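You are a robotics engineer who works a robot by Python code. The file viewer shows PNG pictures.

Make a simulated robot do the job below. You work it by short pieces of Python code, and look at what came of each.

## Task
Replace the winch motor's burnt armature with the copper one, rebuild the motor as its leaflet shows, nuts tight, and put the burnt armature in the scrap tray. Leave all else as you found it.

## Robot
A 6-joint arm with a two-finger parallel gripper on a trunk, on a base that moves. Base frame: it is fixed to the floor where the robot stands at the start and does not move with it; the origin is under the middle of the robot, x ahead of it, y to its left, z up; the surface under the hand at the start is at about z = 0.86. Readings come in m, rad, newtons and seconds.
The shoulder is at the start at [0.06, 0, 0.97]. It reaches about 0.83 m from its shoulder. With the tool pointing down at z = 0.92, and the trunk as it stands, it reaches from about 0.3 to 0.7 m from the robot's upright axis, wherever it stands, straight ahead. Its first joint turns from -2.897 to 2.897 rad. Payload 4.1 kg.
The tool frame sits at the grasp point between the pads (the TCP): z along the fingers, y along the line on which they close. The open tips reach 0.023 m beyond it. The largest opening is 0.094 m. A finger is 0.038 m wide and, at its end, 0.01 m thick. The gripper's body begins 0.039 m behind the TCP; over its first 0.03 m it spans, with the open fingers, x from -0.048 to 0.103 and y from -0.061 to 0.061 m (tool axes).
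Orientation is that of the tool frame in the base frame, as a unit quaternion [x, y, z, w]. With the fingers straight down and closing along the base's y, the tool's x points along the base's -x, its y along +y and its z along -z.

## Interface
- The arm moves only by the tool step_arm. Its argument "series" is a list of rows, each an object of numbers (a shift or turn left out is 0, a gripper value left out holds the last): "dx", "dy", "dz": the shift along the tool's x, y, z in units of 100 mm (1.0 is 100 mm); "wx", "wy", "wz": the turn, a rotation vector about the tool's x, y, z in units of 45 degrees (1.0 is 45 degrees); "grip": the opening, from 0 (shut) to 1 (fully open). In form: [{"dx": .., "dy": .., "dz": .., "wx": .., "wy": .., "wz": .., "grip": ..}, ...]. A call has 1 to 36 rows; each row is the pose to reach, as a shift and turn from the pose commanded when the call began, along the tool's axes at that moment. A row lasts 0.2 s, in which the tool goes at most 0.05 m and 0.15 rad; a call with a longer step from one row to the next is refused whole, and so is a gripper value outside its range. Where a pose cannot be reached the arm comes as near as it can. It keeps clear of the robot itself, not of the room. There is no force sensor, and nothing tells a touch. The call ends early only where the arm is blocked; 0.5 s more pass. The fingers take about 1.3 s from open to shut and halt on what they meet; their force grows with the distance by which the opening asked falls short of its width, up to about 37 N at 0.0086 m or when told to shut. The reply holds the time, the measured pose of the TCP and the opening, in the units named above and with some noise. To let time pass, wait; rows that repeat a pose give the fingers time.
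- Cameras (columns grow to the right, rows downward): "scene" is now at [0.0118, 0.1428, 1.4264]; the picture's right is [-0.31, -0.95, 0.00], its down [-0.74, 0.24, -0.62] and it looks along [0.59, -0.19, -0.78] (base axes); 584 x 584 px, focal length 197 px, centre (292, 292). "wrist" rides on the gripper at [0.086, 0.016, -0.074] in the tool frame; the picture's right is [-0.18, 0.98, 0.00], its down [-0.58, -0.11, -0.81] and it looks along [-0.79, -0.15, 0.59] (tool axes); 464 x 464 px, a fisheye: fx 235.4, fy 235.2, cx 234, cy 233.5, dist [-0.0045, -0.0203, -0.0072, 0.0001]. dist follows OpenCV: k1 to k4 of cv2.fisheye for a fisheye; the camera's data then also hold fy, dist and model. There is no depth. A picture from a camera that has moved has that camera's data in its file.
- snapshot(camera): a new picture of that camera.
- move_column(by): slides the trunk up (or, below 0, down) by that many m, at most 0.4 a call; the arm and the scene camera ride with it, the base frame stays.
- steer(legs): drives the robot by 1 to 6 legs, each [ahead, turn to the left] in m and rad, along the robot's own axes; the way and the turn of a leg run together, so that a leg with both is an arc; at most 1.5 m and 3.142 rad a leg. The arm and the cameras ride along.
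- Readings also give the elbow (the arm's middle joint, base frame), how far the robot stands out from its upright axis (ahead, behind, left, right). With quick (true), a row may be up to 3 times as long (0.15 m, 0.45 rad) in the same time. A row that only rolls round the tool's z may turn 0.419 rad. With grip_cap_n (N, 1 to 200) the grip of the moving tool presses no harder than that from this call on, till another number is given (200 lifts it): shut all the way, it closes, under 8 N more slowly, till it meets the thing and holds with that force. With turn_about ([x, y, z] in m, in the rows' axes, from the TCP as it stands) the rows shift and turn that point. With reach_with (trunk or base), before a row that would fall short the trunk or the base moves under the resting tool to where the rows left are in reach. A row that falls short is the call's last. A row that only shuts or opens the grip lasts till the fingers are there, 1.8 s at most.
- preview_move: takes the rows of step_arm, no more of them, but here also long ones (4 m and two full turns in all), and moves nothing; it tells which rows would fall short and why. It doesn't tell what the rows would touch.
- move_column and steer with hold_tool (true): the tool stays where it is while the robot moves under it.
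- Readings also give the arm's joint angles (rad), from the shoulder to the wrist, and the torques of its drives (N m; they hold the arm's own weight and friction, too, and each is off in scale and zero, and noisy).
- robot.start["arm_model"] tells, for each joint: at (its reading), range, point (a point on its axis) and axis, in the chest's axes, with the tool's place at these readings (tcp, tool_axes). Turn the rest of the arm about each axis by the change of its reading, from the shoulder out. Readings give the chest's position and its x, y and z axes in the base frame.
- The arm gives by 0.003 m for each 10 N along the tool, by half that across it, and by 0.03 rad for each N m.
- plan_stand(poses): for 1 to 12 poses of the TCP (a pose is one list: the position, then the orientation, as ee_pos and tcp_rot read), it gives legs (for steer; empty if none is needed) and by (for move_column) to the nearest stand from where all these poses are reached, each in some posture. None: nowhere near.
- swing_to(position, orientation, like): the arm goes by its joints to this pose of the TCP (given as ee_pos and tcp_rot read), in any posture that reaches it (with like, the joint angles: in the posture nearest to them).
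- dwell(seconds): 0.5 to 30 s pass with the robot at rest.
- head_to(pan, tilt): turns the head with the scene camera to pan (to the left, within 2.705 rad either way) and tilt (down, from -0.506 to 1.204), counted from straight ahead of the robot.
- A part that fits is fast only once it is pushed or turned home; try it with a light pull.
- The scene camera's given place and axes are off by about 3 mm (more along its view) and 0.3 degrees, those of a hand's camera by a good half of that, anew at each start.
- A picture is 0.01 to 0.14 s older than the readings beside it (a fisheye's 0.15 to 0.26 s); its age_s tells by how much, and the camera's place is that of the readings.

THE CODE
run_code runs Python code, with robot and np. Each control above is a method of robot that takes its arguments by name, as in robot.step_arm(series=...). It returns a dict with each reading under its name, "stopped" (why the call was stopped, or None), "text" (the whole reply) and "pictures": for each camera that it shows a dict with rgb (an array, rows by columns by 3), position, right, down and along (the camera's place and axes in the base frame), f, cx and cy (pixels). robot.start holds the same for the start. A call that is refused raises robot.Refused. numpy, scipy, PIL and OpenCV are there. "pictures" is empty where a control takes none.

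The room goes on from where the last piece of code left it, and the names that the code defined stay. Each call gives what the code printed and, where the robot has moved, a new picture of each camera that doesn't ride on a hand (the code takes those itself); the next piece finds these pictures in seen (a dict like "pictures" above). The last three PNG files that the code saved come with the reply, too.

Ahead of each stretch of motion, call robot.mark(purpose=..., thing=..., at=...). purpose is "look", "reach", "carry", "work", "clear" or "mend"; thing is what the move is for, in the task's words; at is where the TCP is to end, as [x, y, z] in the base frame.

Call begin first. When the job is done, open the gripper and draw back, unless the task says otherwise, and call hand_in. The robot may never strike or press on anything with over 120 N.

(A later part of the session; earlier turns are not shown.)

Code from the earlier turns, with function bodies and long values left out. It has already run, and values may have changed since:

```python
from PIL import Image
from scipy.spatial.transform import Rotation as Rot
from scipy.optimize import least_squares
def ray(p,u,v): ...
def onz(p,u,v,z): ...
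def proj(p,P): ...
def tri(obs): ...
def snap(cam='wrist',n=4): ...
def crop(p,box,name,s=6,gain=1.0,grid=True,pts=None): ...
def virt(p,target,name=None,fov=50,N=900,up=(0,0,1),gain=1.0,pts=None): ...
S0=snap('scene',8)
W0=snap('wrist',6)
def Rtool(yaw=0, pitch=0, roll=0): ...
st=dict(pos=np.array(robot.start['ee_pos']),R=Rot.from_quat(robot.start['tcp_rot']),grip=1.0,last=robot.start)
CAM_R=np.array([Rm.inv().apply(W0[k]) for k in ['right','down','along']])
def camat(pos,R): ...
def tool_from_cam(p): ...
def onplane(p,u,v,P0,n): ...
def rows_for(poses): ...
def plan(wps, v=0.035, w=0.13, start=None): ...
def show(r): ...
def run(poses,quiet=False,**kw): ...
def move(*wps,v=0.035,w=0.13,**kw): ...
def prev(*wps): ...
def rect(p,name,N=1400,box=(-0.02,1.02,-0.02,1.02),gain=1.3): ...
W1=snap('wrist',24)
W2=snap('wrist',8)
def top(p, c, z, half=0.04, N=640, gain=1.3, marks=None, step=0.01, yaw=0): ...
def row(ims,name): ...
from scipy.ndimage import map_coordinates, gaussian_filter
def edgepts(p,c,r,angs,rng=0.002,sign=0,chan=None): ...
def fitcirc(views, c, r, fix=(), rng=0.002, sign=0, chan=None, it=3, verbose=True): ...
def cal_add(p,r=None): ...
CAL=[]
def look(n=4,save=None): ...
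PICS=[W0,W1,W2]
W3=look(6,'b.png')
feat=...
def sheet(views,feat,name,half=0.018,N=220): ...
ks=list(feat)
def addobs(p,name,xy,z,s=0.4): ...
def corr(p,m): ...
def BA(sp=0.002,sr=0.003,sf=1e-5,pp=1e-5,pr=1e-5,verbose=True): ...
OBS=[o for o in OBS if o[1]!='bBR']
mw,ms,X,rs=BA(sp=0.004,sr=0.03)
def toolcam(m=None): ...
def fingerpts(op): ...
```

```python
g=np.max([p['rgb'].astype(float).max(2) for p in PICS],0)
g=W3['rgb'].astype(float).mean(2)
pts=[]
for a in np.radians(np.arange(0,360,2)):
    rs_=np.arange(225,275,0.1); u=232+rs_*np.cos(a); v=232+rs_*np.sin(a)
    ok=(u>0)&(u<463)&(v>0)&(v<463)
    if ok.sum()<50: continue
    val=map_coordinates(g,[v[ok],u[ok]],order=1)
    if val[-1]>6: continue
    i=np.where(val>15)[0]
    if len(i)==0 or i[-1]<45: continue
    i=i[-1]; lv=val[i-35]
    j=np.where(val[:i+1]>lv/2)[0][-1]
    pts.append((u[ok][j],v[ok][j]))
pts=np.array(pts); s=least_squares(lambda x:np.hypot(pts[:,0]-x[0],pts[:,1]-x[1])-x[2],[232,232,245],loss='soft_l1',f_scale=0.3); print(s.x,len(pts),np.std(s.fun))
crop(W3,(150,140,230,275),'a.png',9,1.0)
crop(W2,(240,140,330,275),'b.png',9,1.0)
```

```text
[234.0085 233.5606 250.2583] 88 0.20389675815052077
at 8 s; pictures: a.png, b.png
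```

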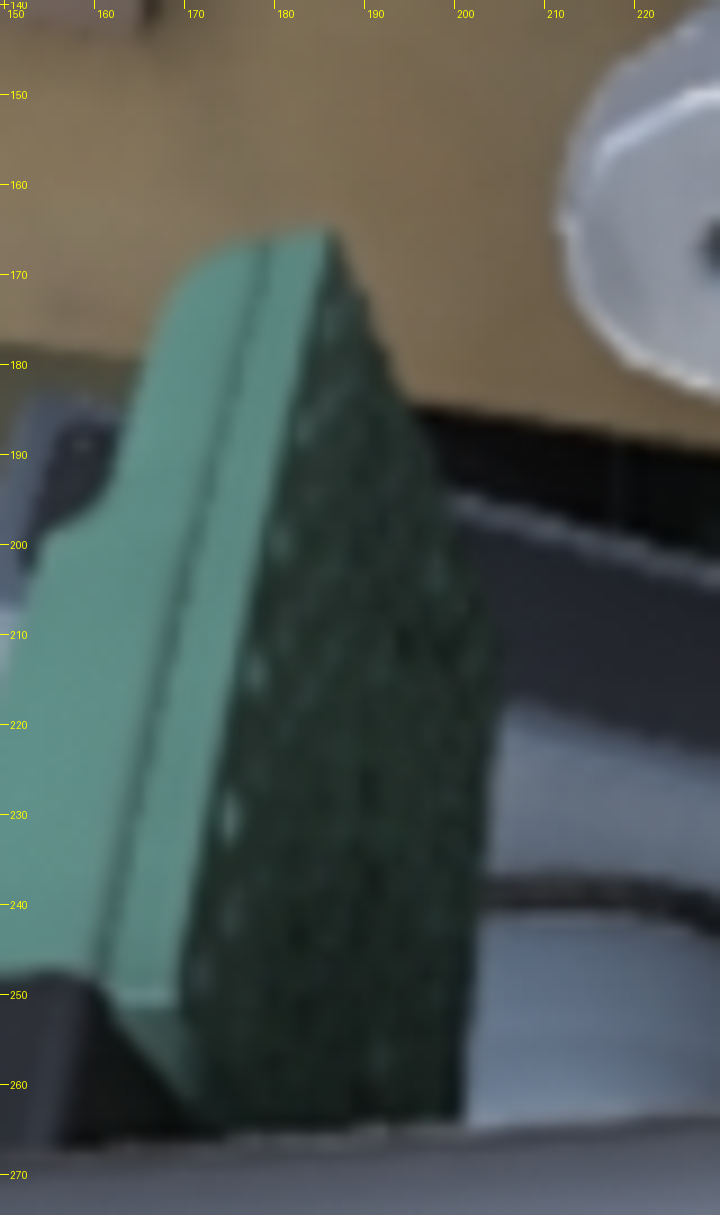

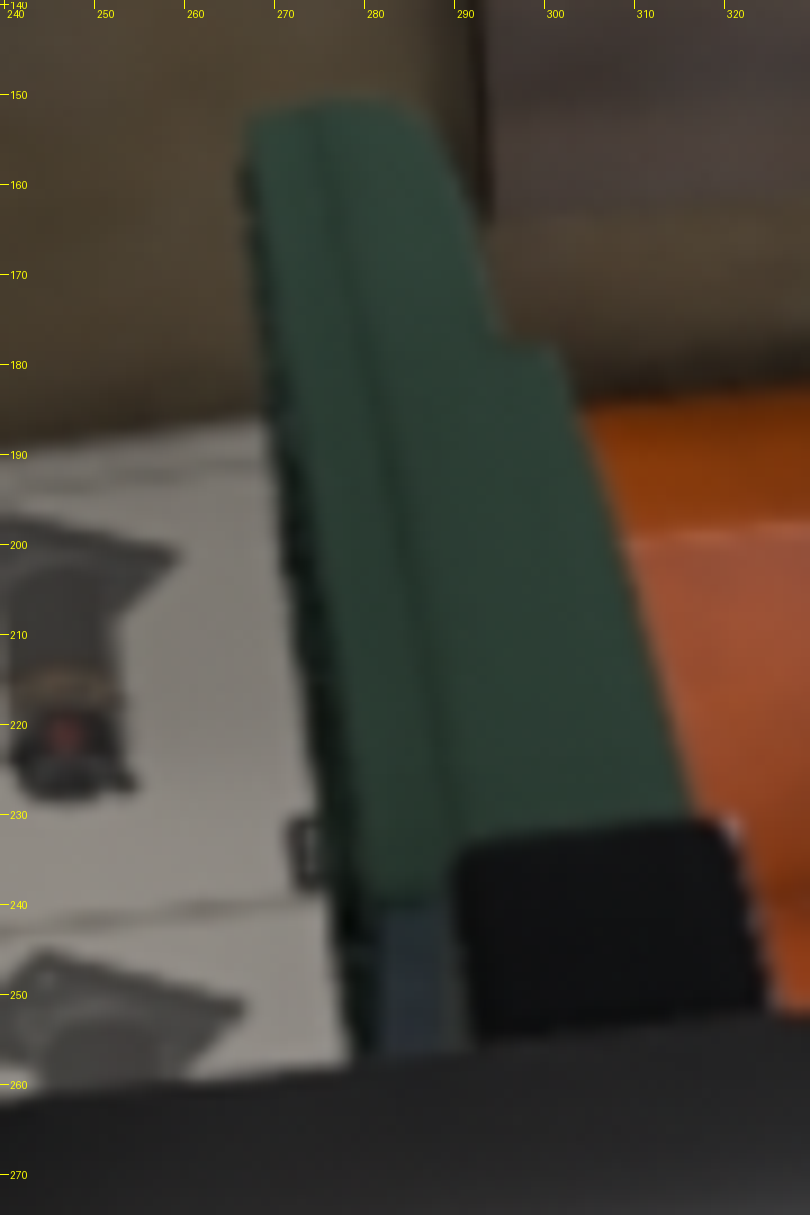

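```python
FOBS=[(1,-1,0.0383,186.3,165.0),(1,1,0.0395,267,152.3),(-1,-1,0.0383,205.3,211.5),(1,-1,0.0937,139.5,176),(-1,-1,0.0937,164.3,217),(1,1,0.0937,321,148),(-1,1,0.0937,316.5,199)]
def BA(sp=0.002,sr=0.004,pp=0.0005,pr=0.0015,verbose=True,fs=0.7):
    names=sorted({o[1] for o in OBS}); pics=[]
    for o in OBS:
        if not any(o[0] is q for q in pics): pics.append(o[0])
    pi=np.array([next(i for i,q in enumerate(pics) if q is o[0]) for o in OBS]); ni=np.array([names.index(o[1]) for o in OBS])
    UV=np.array([o[2:4] for o in OBS]); SS=np.array([o[4] for o in OBS])
    x0=np.concatenate([np.zeros(15),np.array([feat[k] for k in names]).ravel(),np.zeros(6*len(pics))])
    def res(x):
        mw,ms,fg=x[:6],x[6:12],x[12:15];X=x[15:15+3*len(names)].reshape(-1,3);E=x[15+3*len(names):].reshape(-1,6)
        o=np.zeros((len(OBS),2))
        for i,(p,e) in enumerate(zip(pics,E)):
            q=corr(p,(mw if p.get('model') else ms)+e); k=pi==i
            o[k]=(proj(q,X[ni[k]])-UV[k])/SS[k,None]
        tc=toolcam(mw)
        f=[(proj(tc,[a*(0.019+fg[1]),b*(op/2+fg[0]),0.023+fg[2]])-[u,v])/fs for a,b,op,u,v in FOBS]
        return np.concatenate([np.ravel(o),np.ravel(f),mw[:3]/sp,mw[3:6]/sr,ms[:3]/0.003,ms[3:6]/0.005,fg/[0.002,0.0005,0.0004],(E[:,:3]/pp).ravel(),(E[:,3:]/pr).ravel()])
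    s=least_squares(res,x0,x_scale=0.001); x=s.x
    cov=np.linalg.pinv(s.jac.T@s.jac); sd=np.sqrt(np.abs(np.diag(cov)))
    X=x[15:15+3*len(names)].reshape(-1,3)
    if verbose:
        print('cost',2*s.cost,'n',2*len(OBS)); print('wrist',x[:6]*1000,'sd',sd[:6]*1000); print('scene',x[6:12]*1000,'finger',x[12:15]*1000)
        for i,k in enumerate(names): print(k,np.round(X[i]*1000,1),np.round(sd[15+3*i:18+3*i]*1000,1))
        print(np.round(x[15+3*len(names):].reshape(-1,6)*1000,2))
    return x[:6],x[6:12],dict(zip(names,X)),s.fun[:2*len(OBS)+2*len(FOBS)].reshape(-1,2),x[15+3*len(names):].reshape(-1,6),pics
mw,ms,X,rs,E,pics=BA(); print(np.round(rs,1).tolist())
Wc=[corr(p,mw+e) for p,e in zip(pics[:3],E)]
D=np.radians
capf=fitcirc([(Wc[0],D(np.arange(100,260,5))),(Wc[1],D(np.r_[-60:60:5,130:230:5]))],(0.4955,0.077,1.000),0.035,rng=0.004)
row([top(w,(0.495,0.077),capf[2],0.05,440,marks=[(capf[0],capf[1],capf[3])]) for w in Wc],'a.png')
```

```text
cost 49.90301594936988 n 46
wrist [ 1.1702 -0.6783  2.7376 -5.1578  5.0045 -2.8872] sd [0.3322 0.4676 0.7672 2.4865 2.3381 1.7815]
scene [ 1.9575  2.108   0.6456 -4.2284  3.1562  0.3265] finger [ 0.8623 -0.6544 -0.1192]
bBL [529.1 146.1 868.1] [0.6 0.6 1.9]
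bFL [442.1 133.4 869.8] [0.6 0.6 1.3]
bFR [461.9   6.2 869.7] [0.8 0.6 1.4]
cu [ 513.2  231.9 1003.7] [0.6 0.8 0.9]
knob [ 496.6   77.4 1015.2] [0.6 0.5 0.9]
nutL [ 489.   122.7 1012.8] [0.4 0.4 0.7]
nutR [ 502.6   30.9 1013.9] [0.5 0.7 0.8]
pegR [412.1 217.5 877.7] [0.9 1.  2. ]
[[ 0.   -0.31 -0.41  1.46  0.62 -0.34]
 [-1.05  0.84  0.63 -2.65 -1.82 -0.55]
 [-1.11 -0.21  0.15 -0.01 -0.61 -0.65]
 [ 0.05  0.06  0.02 -0.38  0.28  0.03]]
[[0.2, 0.2], [-0.2, 0.4], [0.2, -1.0], [0.3, -0.8], [-0.9, 0.2], [-0.4, 0.4], [0.1, -0.3], [1.0, 0.9], [-0.1, 0.9], [-1.0, 0.4], [0.8, -0.0], [-0.6, -0.2], [-0.8, -0.2], [-0.5, -0.3], [1.1, 0.6], [-0.8, -0.1], [0.8, 0.1], [-0.5, -0.1], [0.6, 0.4], [0.2, -0.3], [-0.7, -0.1], [0.0, -0.1], [0.2, 0.4], [0.4, -0.1], [0.5, 0.6], [0.5, 0.1], [0.2, -1.5], [0.7, 0.1], [0.8, 0.0], [0.4, 0.2]]
circ [495.58  76.77 999.89  35.89] med res 0.13 76
at 8 s; pictures: a.png
```

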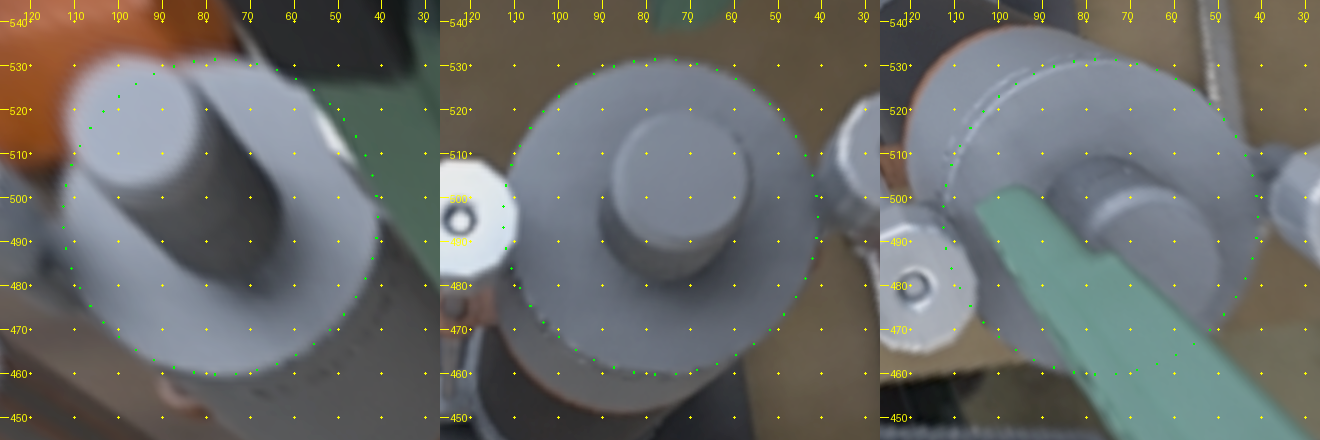

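```python
MW=mw.copy(); MS=ms.copy()
def C_(p): return corr(p,MW if p.get('model') else MS)
def intool(p,P):
    pos,R=tool_from_cam(p); return R.inv().apply(np.array(P)-pos)
def tcam(p):
    q=toolcam(MW); q['rgb']=p['rgb']; return q
NL=np.array([0.489,0.1227,1.013]); NR=np.array([0.5026,0.0309,1.013])
r=move(dict(p=[NL[0],NL[1],1.040],g=0.32,gnow=True,n=2),dict(p=[NL[0],NL[1],1.027],n=3))
W4=look(4,'b.png'); print(tool_from_cam(W4)[0])
row([top(tcam(W4),(0,0),0.014,0.03,600,marks=[(0,0,0.0125)]),top(C_(W4),NL,1.013,0.03,600,marks=[(NL[0],NL[1],0.0125)])],'a.png')
```

```text
t 9.9 pos [0.4885, 0.1222, 1.0262] err [-0.5 -0.5 -0.8] rerr [-0.14  0.08  0.16] open 0.0304 stop None
   q [-0.276, 0.251, 0.0, 1.602, 0.002, 1.288, 2.857] tq [0.14, -14.74, 0.97, -6.91, 0.09, 0.04, -0.02]
[0.4899 0.121  1.0266]
at 10 s; pictures: scene, b.png, a.png
```

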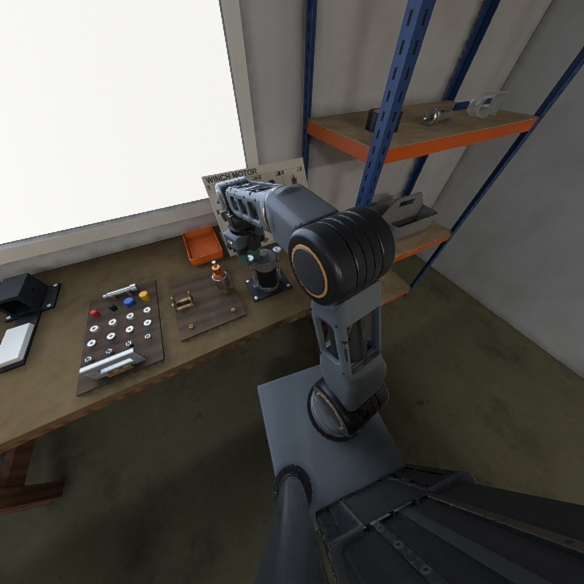

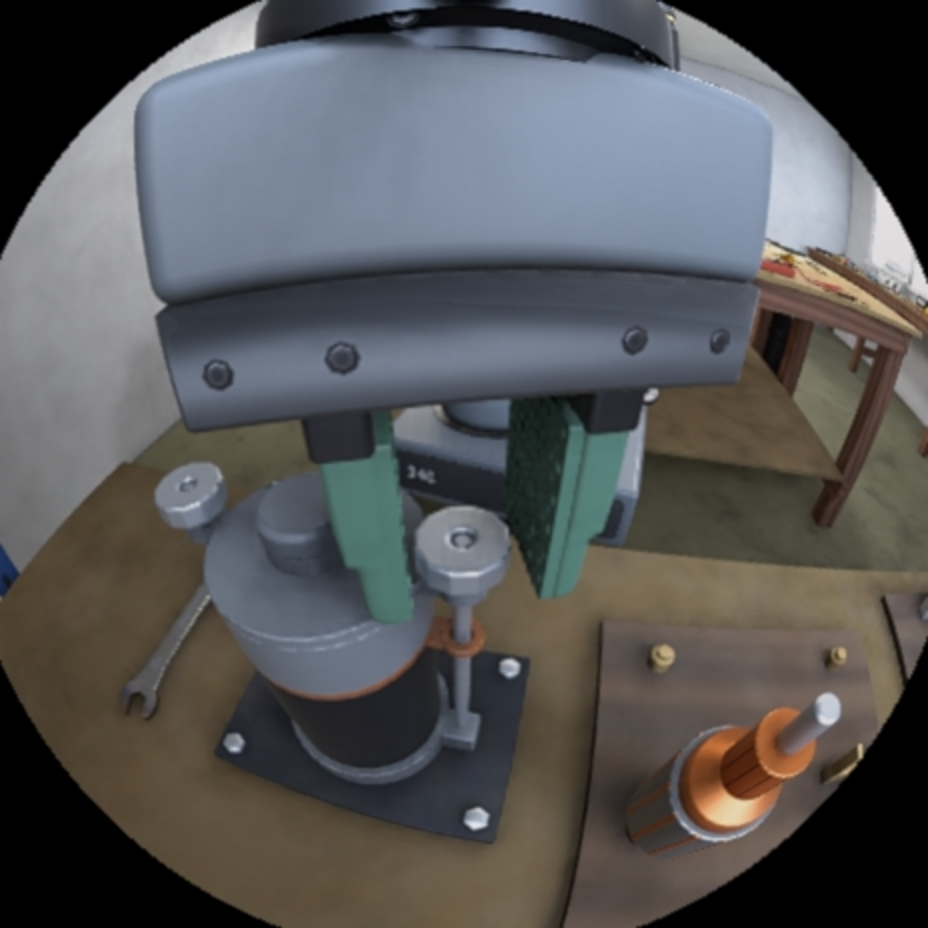

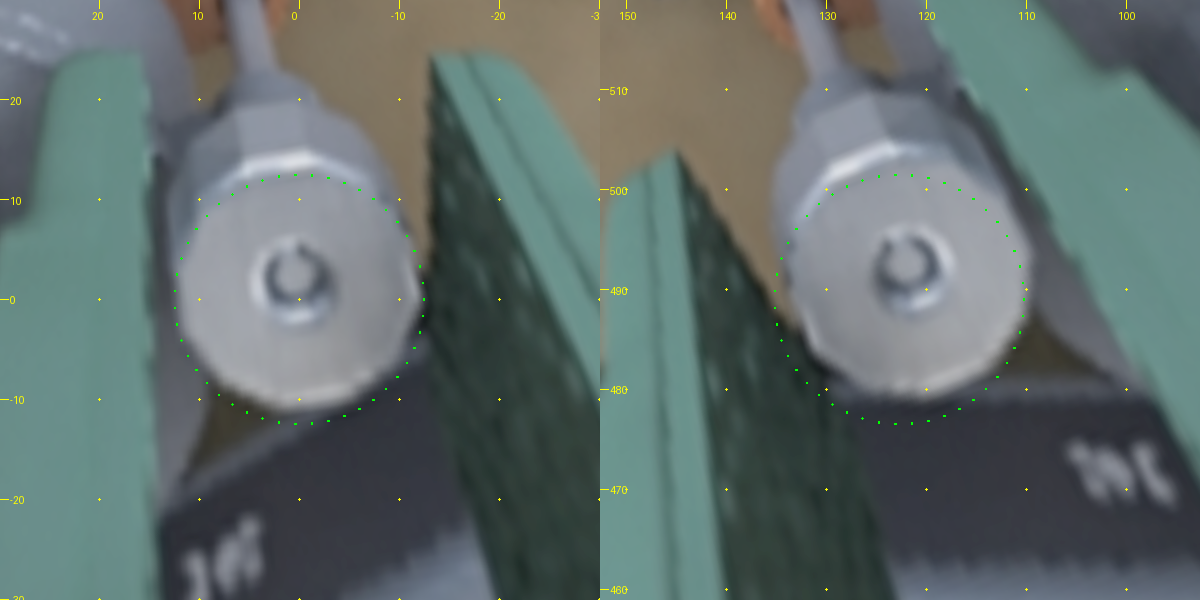

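```python
def roll_rows(y0,y1,p0,p1,step=22,g=None):
    n=int(np.ceil(abs(y1-y0)/step)); p0=np.array(p0);p1=np.array(p1)
    return [(p0+(p1-p0)*i/n,Rtool(y0+(y1-y0)*i/n),st['grip'] if g is None else g) for i in range(1,n+1)]
robot.mark(purpose='work',thing='left nut',at=[0.489,0.1227,1.028])
P=st['pos'].copy()
r=run([(P,st['R'],0.0)])
W5=look(3)
r=run(roll_rows(-148,-64,P,P,14)); W6=look(3)
row([top(tcam(w),(0,0),0.014,0.03,500,marks=[(0,0,0.0125)]) for w in (W5,W6)],'a.png')
Image.fromarray(W6['rgb'][::-1,::-1]).resize((928,928),Image.BICUBIC).save('b.png')
```

```text
t 10.7 pos [0.4884, 0.1226, 1.0262] err [-0.6 -0.1 -0.8] rerr [-0.03  0.11  0.16] open 0.0242 stop None
   q [-0.276, 0.251, 0.0, 1.602, 0.002, 1.288, 2.857] tq [0.43, -14.12, 0.96, -7.14, -0.16, 0.04, 0.07]
t 12.3 pos [0.4904, 0.1219, 1.0273] err [ 1.4 -0.8  0.3] rerr [-0.04  0.16 -0.01] open 0.0242 stop None
   q [-0.278, 0.253, 0.0, 1.599, 0.0, 1.29, 1.396] tq [-0.77, -13.73, 1.04, -6.17, 0.41, 0.62, -0.03]
at 12 s; pictures: scene, a.png, b.png
```

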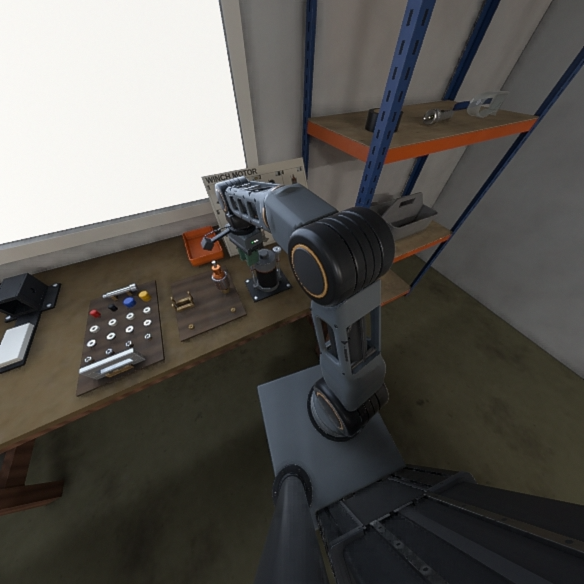

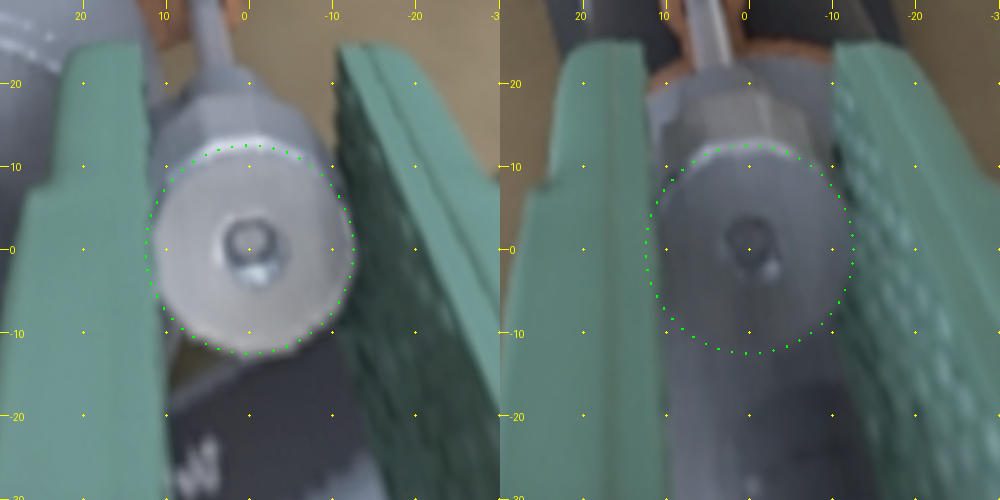

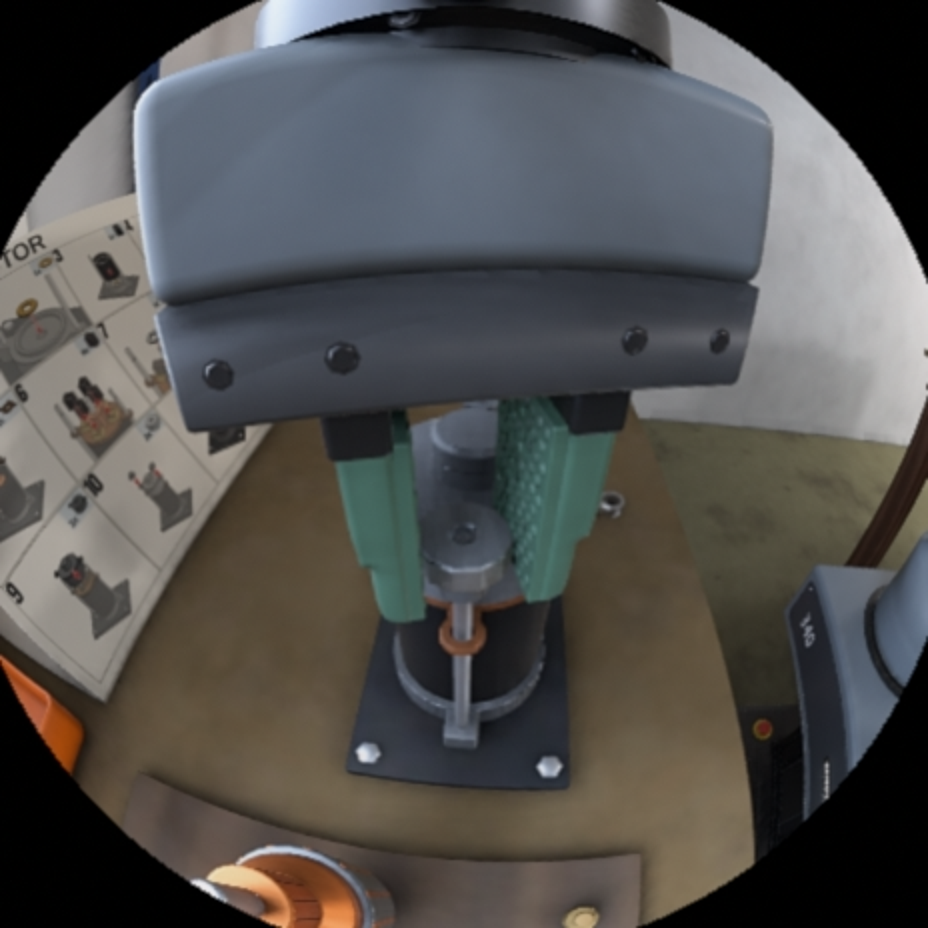

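```python
for w in (W4,W5,W6): print(tool_from_cam(w)[0])
P1=P+[0,0,0.0008]
try:
    r=run(roll_rows(-64,56,P,P1,21))
except robot.Refused as e:
    print('refused',e); P1=P; r=run(roll_rows(-64,56,P,P,21))
W7=look(3); print(tool_from_cam(W7)[0])
P2=P1+(P1-P)
r=run(roll_rows(56,182,P1,P2,22)); W8=look(3); print(tool_from_cam(W8)[0])
row([top(tcam(w),(0,0),0.014,0.03,500,marks=[(0,0,0.0125)]) for w in (W7,W8)],'a.png')
row([Image.fromarray(w['rgb'][::-1,::-1]).resize((696,696),Image.BICUBIC) for w in (W7,W8)],'b.png')
```

```text
[0.4899 0.121  1.0266]
[0.4897 0.1214 1.0265]
[0.4911 0.1217 1.0277]
t 14.0 pos [0.4897, 0.1233, 1.0277] err [ 0.7  0.6 -0.1] rerr [ 0.01 -0.26  0.46] open 0.0242 stop None
   q [-0.278, 0.251, 0.0, 1.6, 0.0, 1.286, -0.707] tq [0.66, -14.59, 0.92, -6.01, -0.38, 0.2, -0.04]
[0.4897 0.1229 1.0265]
t 15.6 pos [0.4892, 0.1238, 1.0272] err [ 0.2  1.1 -1.4] rerr [0.23 0.12 0.29] open 0.0242 stop None
   q [-0.278, 0.253, 0.0, 1.597, 0.003, 1.295, -2.906] tq [0.85, -14.97, 0.98, -8.51, -0.25, -0.24, -0.05]
[0.4892 0.1229 1.0272]
at 16 s; pictures: scene, a.png, b.png
```

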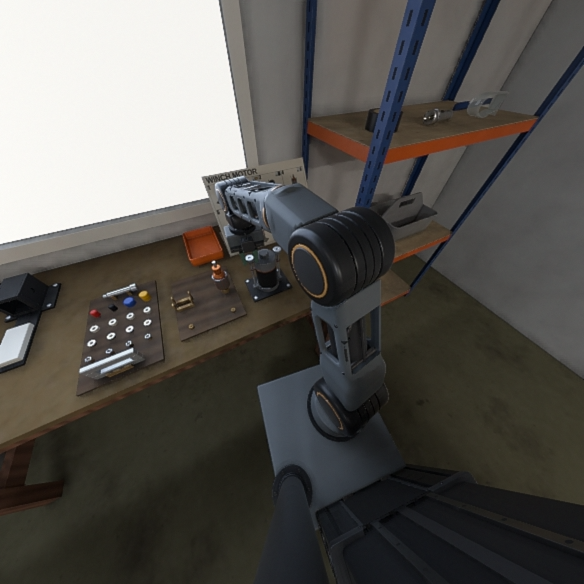

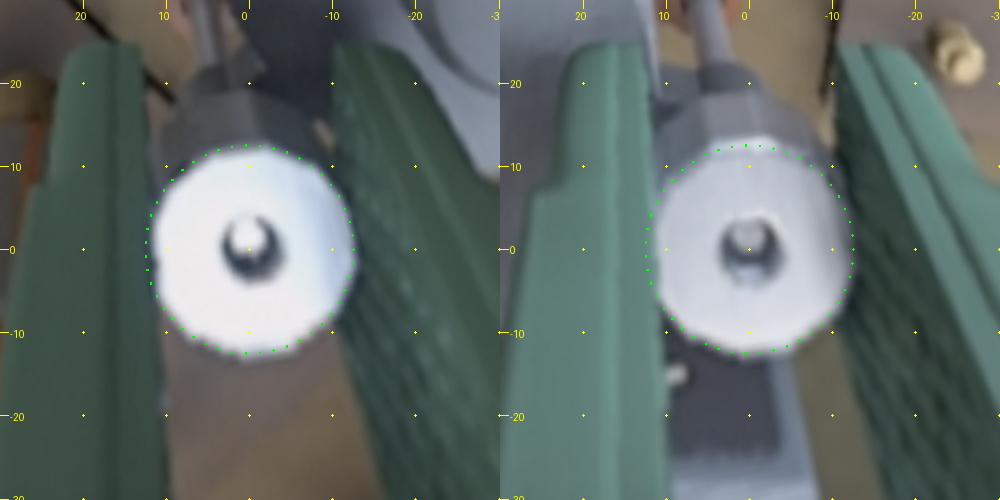

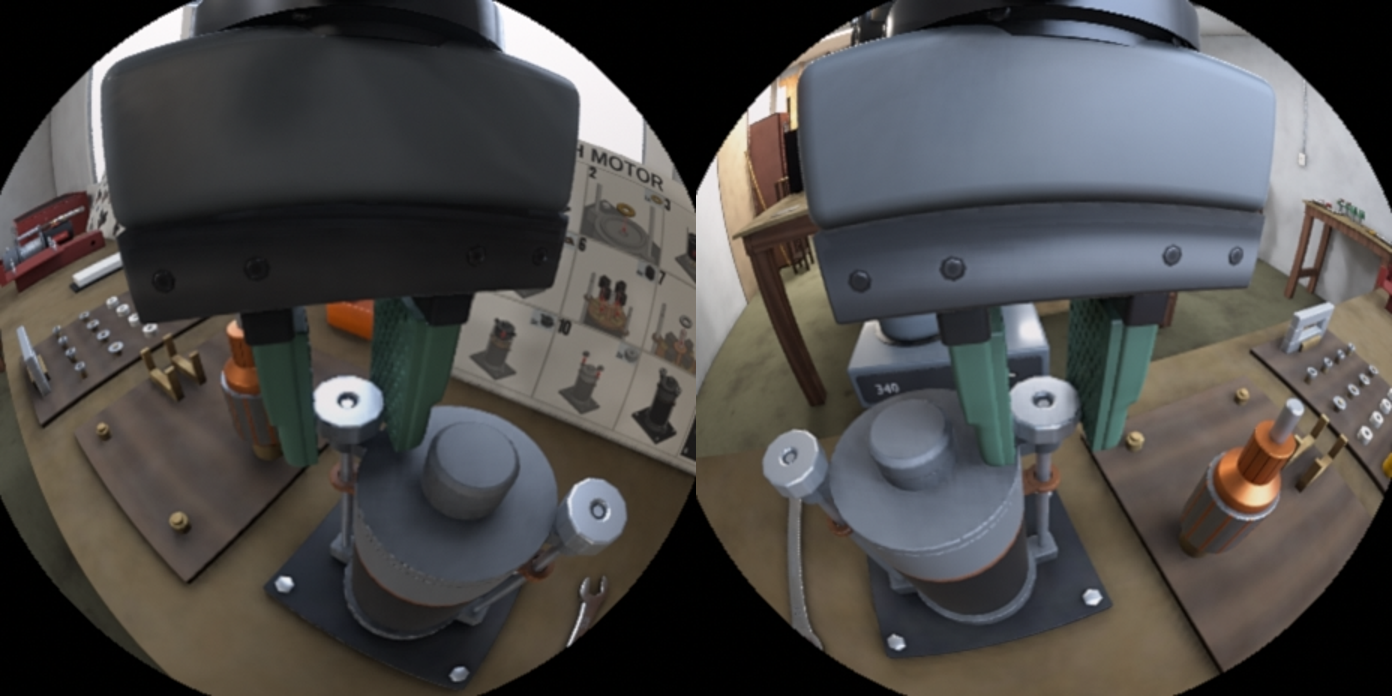

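```python
feat.update({k:tuple(v) for k,v in X.items()})
feat['bBR']=(0.5485,0.019,0.869); feat['pegL']=(0.392,0.352,0.878)
ks=['bFL','bFR','bBL','bBR','nutR','knob','cu','pegR','pegL']
V_=[C_(w) for w in (W4,W6,W7,W8)]
sheet(V_,{k:feat[k] for k in ks[:4]},'a.png',N=260)
sheet(V_,{k:feat[k] for k in ks[4:]},'b.png',N=260)
for c in CAL: print(c[0], c[1].inv().apply(c[2]-c[0]), Rot.from_matrix(c[3].T@CAM_R).__mul__(c[1].inv()).as_rotvec(degrees=True))
```

```text
[0.4953 0.1259 1.0983] [ 0.087   0.0148 -0.074 ] [0.1512 0.0278 0.1272]
[ 0.6967 -0.0003  1.1002] [ 0.0886  0.0161 -0.0746] [0.0802 0.0141 0.2097]
[ 0.4209 -0.0853  1.0623] [ 0.0867  0.0147 -0.0743] [-0.  0.  0.]
[0.487  0.123  1.0502] [ 0.086   0.0166 -0.0734] [-0.1406 -0.1347 -0.0381]
[0.4885 0.1222 1.0262] [ 0.087   0.0174 -0.0746] [-0.0048 -0.0872  0.0162]
[0.4884 0.1226 1.0262] [ 0.0869  0.0174 -0.0745] [-0.0717 -0.0915  0.0181]
[0.4904 0.1219 1.0273] [ 0.0862  0.0162 -0.0744] [-0.0186 -0.146  -0.0244]
[0.4897 0.1233 1.0277] [ 0.087   0.0152 -0.0728] [0.2112 0.1134 0.0841]
[0.4892 0.1238 1.0272] [ 0.0867  0.0163 -0.0739] [-0.2097  0.1261  0.1116]
at 16 s; pictures: a.png, b.png
```

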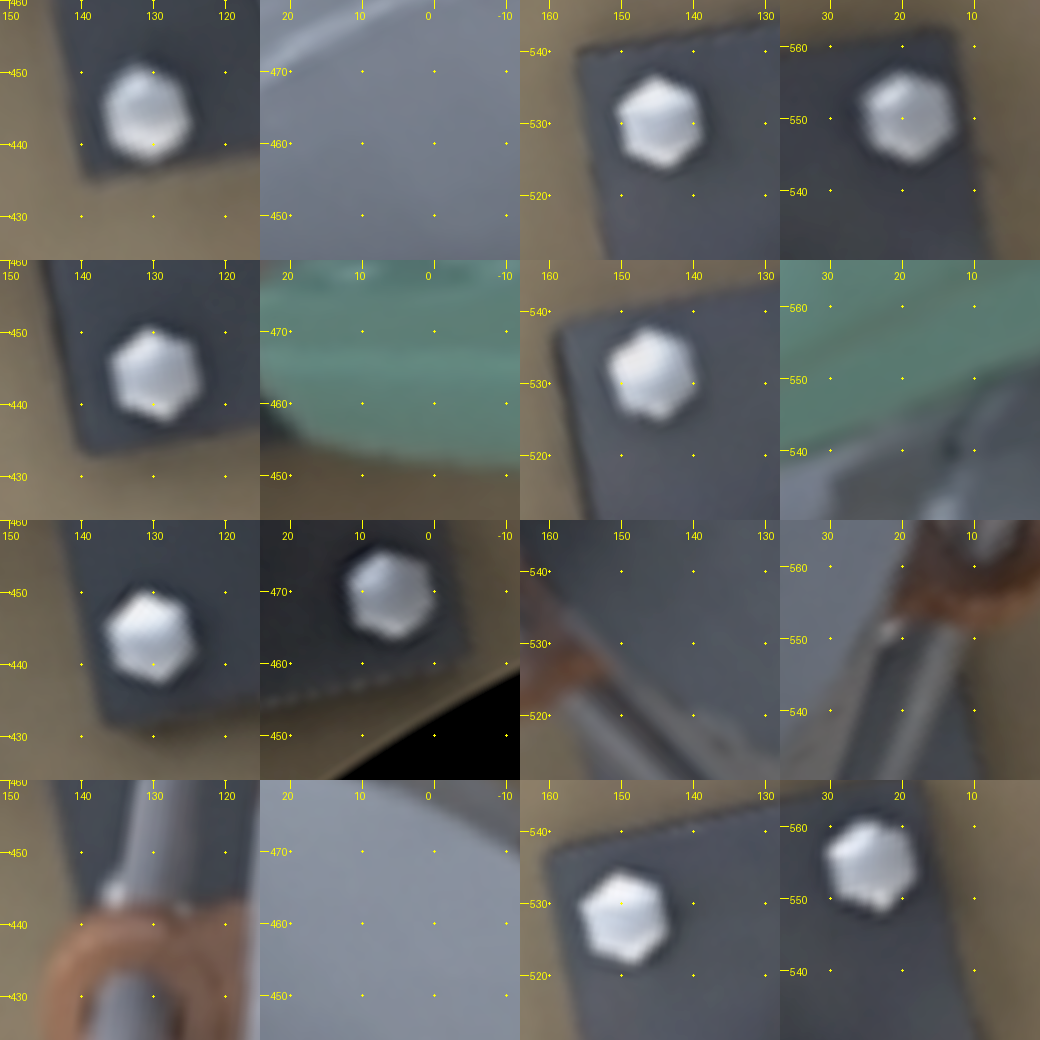

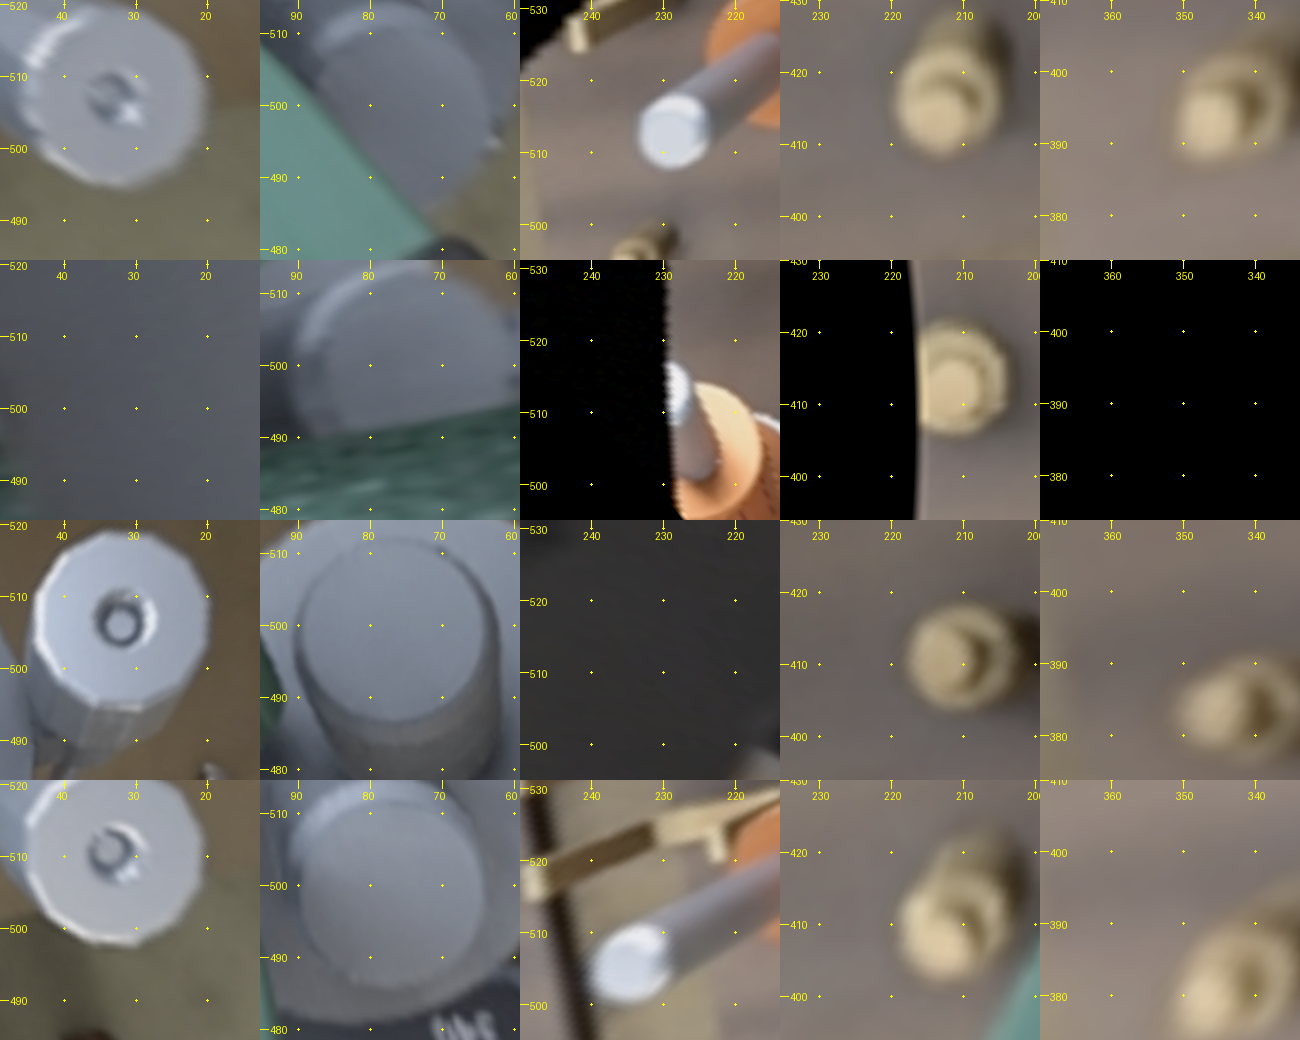

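```python
def look(n=3,save=None,wait=True):
    if wait:
        r=robot.dwell(seconds=0.5); st['last']=r
    p=snap('wrist',n); cal_add(p); p['cmd']=(st['pos'].copy(),st['R']); p['open']=st['last']['opening']; p['rd']=st['last']; PICS.append(p)
    if save: Image.fromarray(p['rgb'][::-1,::-1]).resize((928,928),Image.BICUBIC).save(save)
    return p
W8b=look(); show(st['last']); print(tool_from_cam(W8b)[0])
V_=[C_(w) for w in (W5,W8b)]
sheet(V_,{k:feat[k] for k in ks[:4]},'a.png',N=260)
sheet(V_,{k:feat[k] for k in ks[4:]},'b.png',N=260)
```

```text
t 16.1 pos [0.4892, 0.1238, 1.0272] err [ 0.2  1.1 -1.4] rerr [0.23 0.12 0.29] open 0.0242 stop None
   q [-0.278, 0.253, 0.0, 1.597, 0.003, 1.295, -2.906] tq [1.0, -14.97, 0.98, -8.3, -0.07, -0.31, 0.01]
[0.4893 0.1229 1.0271]
at 16 s; pictures: scene, a.png, b.png
```

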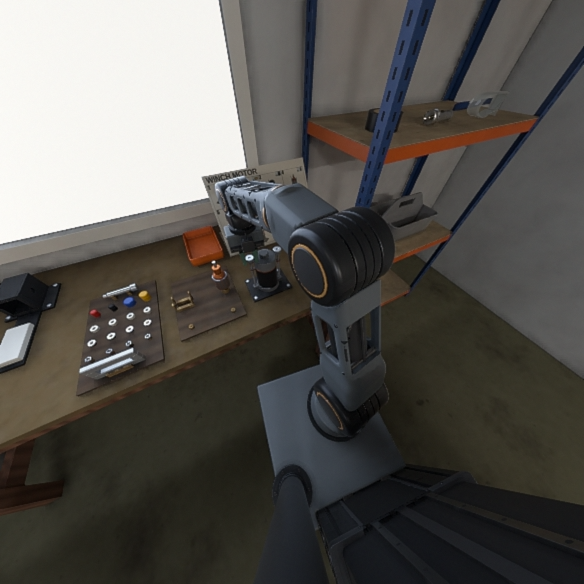

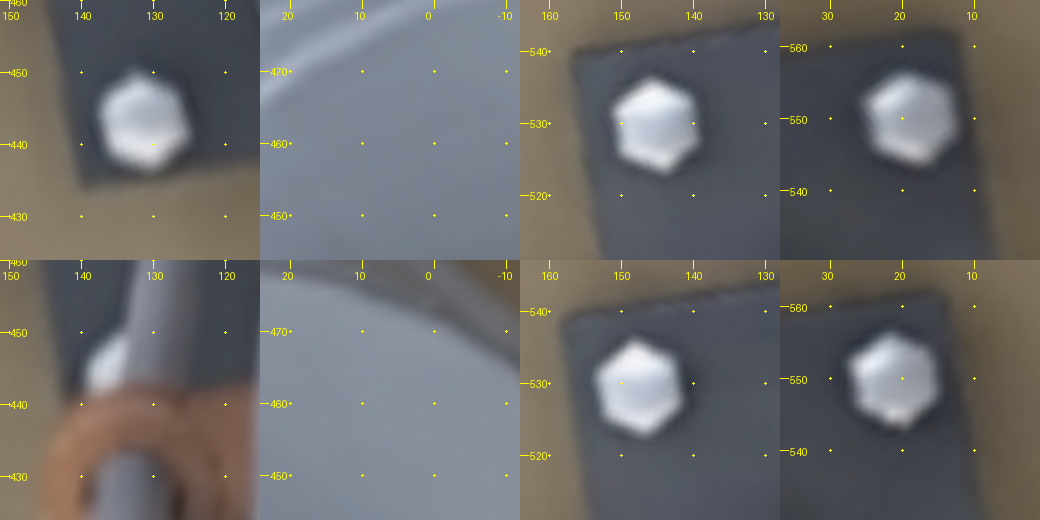

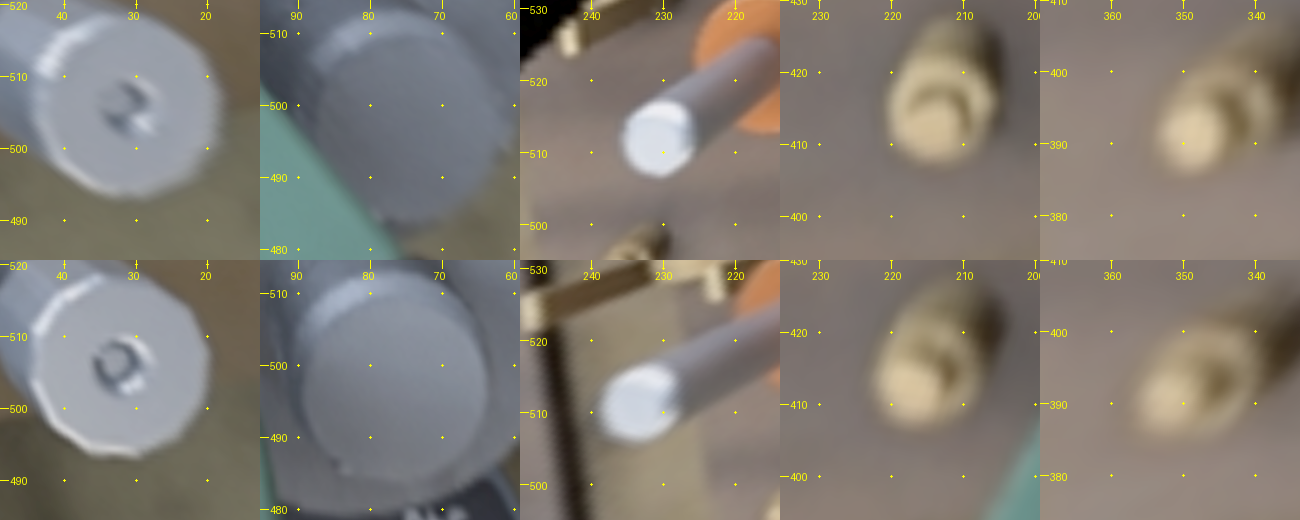

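```python
YA,YB=-148,182
def rewind(N,z,ya,yb,zup=1.042,g=0.32):
    # open, rise over the knob, roll back, sink, shut
    P=st['pos'].copy(); up=np.array([N[0],N[1],max(zup,z+0.012)]); dn=np.array([N[0],N[1],z])
    ps=[(P,st['R'],g),(up,st['R'],g)]+roll_rows(ya,yb,up,up,23.7,g)+[((up+dn)/2,Rtool(yb),g),(dn,Rtool(yb),g),(dn,Rtool(yb),g),(dn,Rtool(yb),0.0)]
    return ps
NLc=np.array([0.4894,0.1227])
r=run(rewind(NLc,1.0275,YB,YA))
P=st['pos'].copy()
r=run(roll_rows(YA,8,P,P+[0,0,0.001],23)); W9=look(); print(tool_from_cam(W9)[0])
r=run(roll_rows(8,YB,P+[0,0,0.001],P+[0,0,0.003],23)); W10=look(); show(st['last']); print(tool_from_cam(W10)[0])
row([top(tcam(w),(0,0),0.014,0.025,450,marks=[(0,0,0.0125)]) for w in (W8b,W9,W10)],'c.png')
V_=[C_(w) for w in (W9,W10)]
sheet(V_,{k:feat[k] for k in ks[:4]},'a.png',N=260)
sheet(V_,{k:feat[k] for k in ks[4:]},'b.png',N=260)
```

```text
t 21.0 pos [0.4904, 0.123, 1.0278] err [1.  0.3 0.3] rerr [ 0.19  0.17 -0.06] open 0.0248 stop None
   q [-0.276, 0.255, 0.0, 1.597, 0.005, 1.29, 2.861] tq [0.92, -14.29, 1.0, -6.31, -0.25, 0.24, 0.0]
t 22.8 pos [0.4897, 0.1227, 1.0274] err [ 0.3  0.  -1.1] rerr [-0.25  0.33 -0.32] open 0.0248 stop None
   q [-0.279, 0.255, 0.0, 1.597, -0.002, 1.295, 0.145] tq [0.53, -14.77, 0.97, -8.23, -0.12, -0.21, -0.05]
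[0.4883 0.1226 1.027 ]
t 25.4 pos [0.4912, 0.1231, 1.0276] err [ 1.8  0.4 -2.9] rerr [-0.11 -0.23 -0.05] open 0.0248 stop None
   q [-0.279, 0.251, 0.0, 1.599, -0.002, 1.288, -2.896] tq [-0.44, -16.93, 0.95, -8.64, 0.44, 0.43, -0.02]
t 25.9 pos [0.4912, 0.1231, 1.0276] err [ 1.8  0.4 -2.9] rerr [-0.11 -0.23 -0.05] open 0.0248 stop None
   q [-0.279, 0.251, 0.0, 1.599, -0.002, 1.288, -2.897] tq [-0.75, -16.95, 1.01, -8.4, 0.41, 0.37, -0.05]
[0.4911 0.1214 1.0273]
at 26 s; pictures: scene, c.png, a.png, b.png
```

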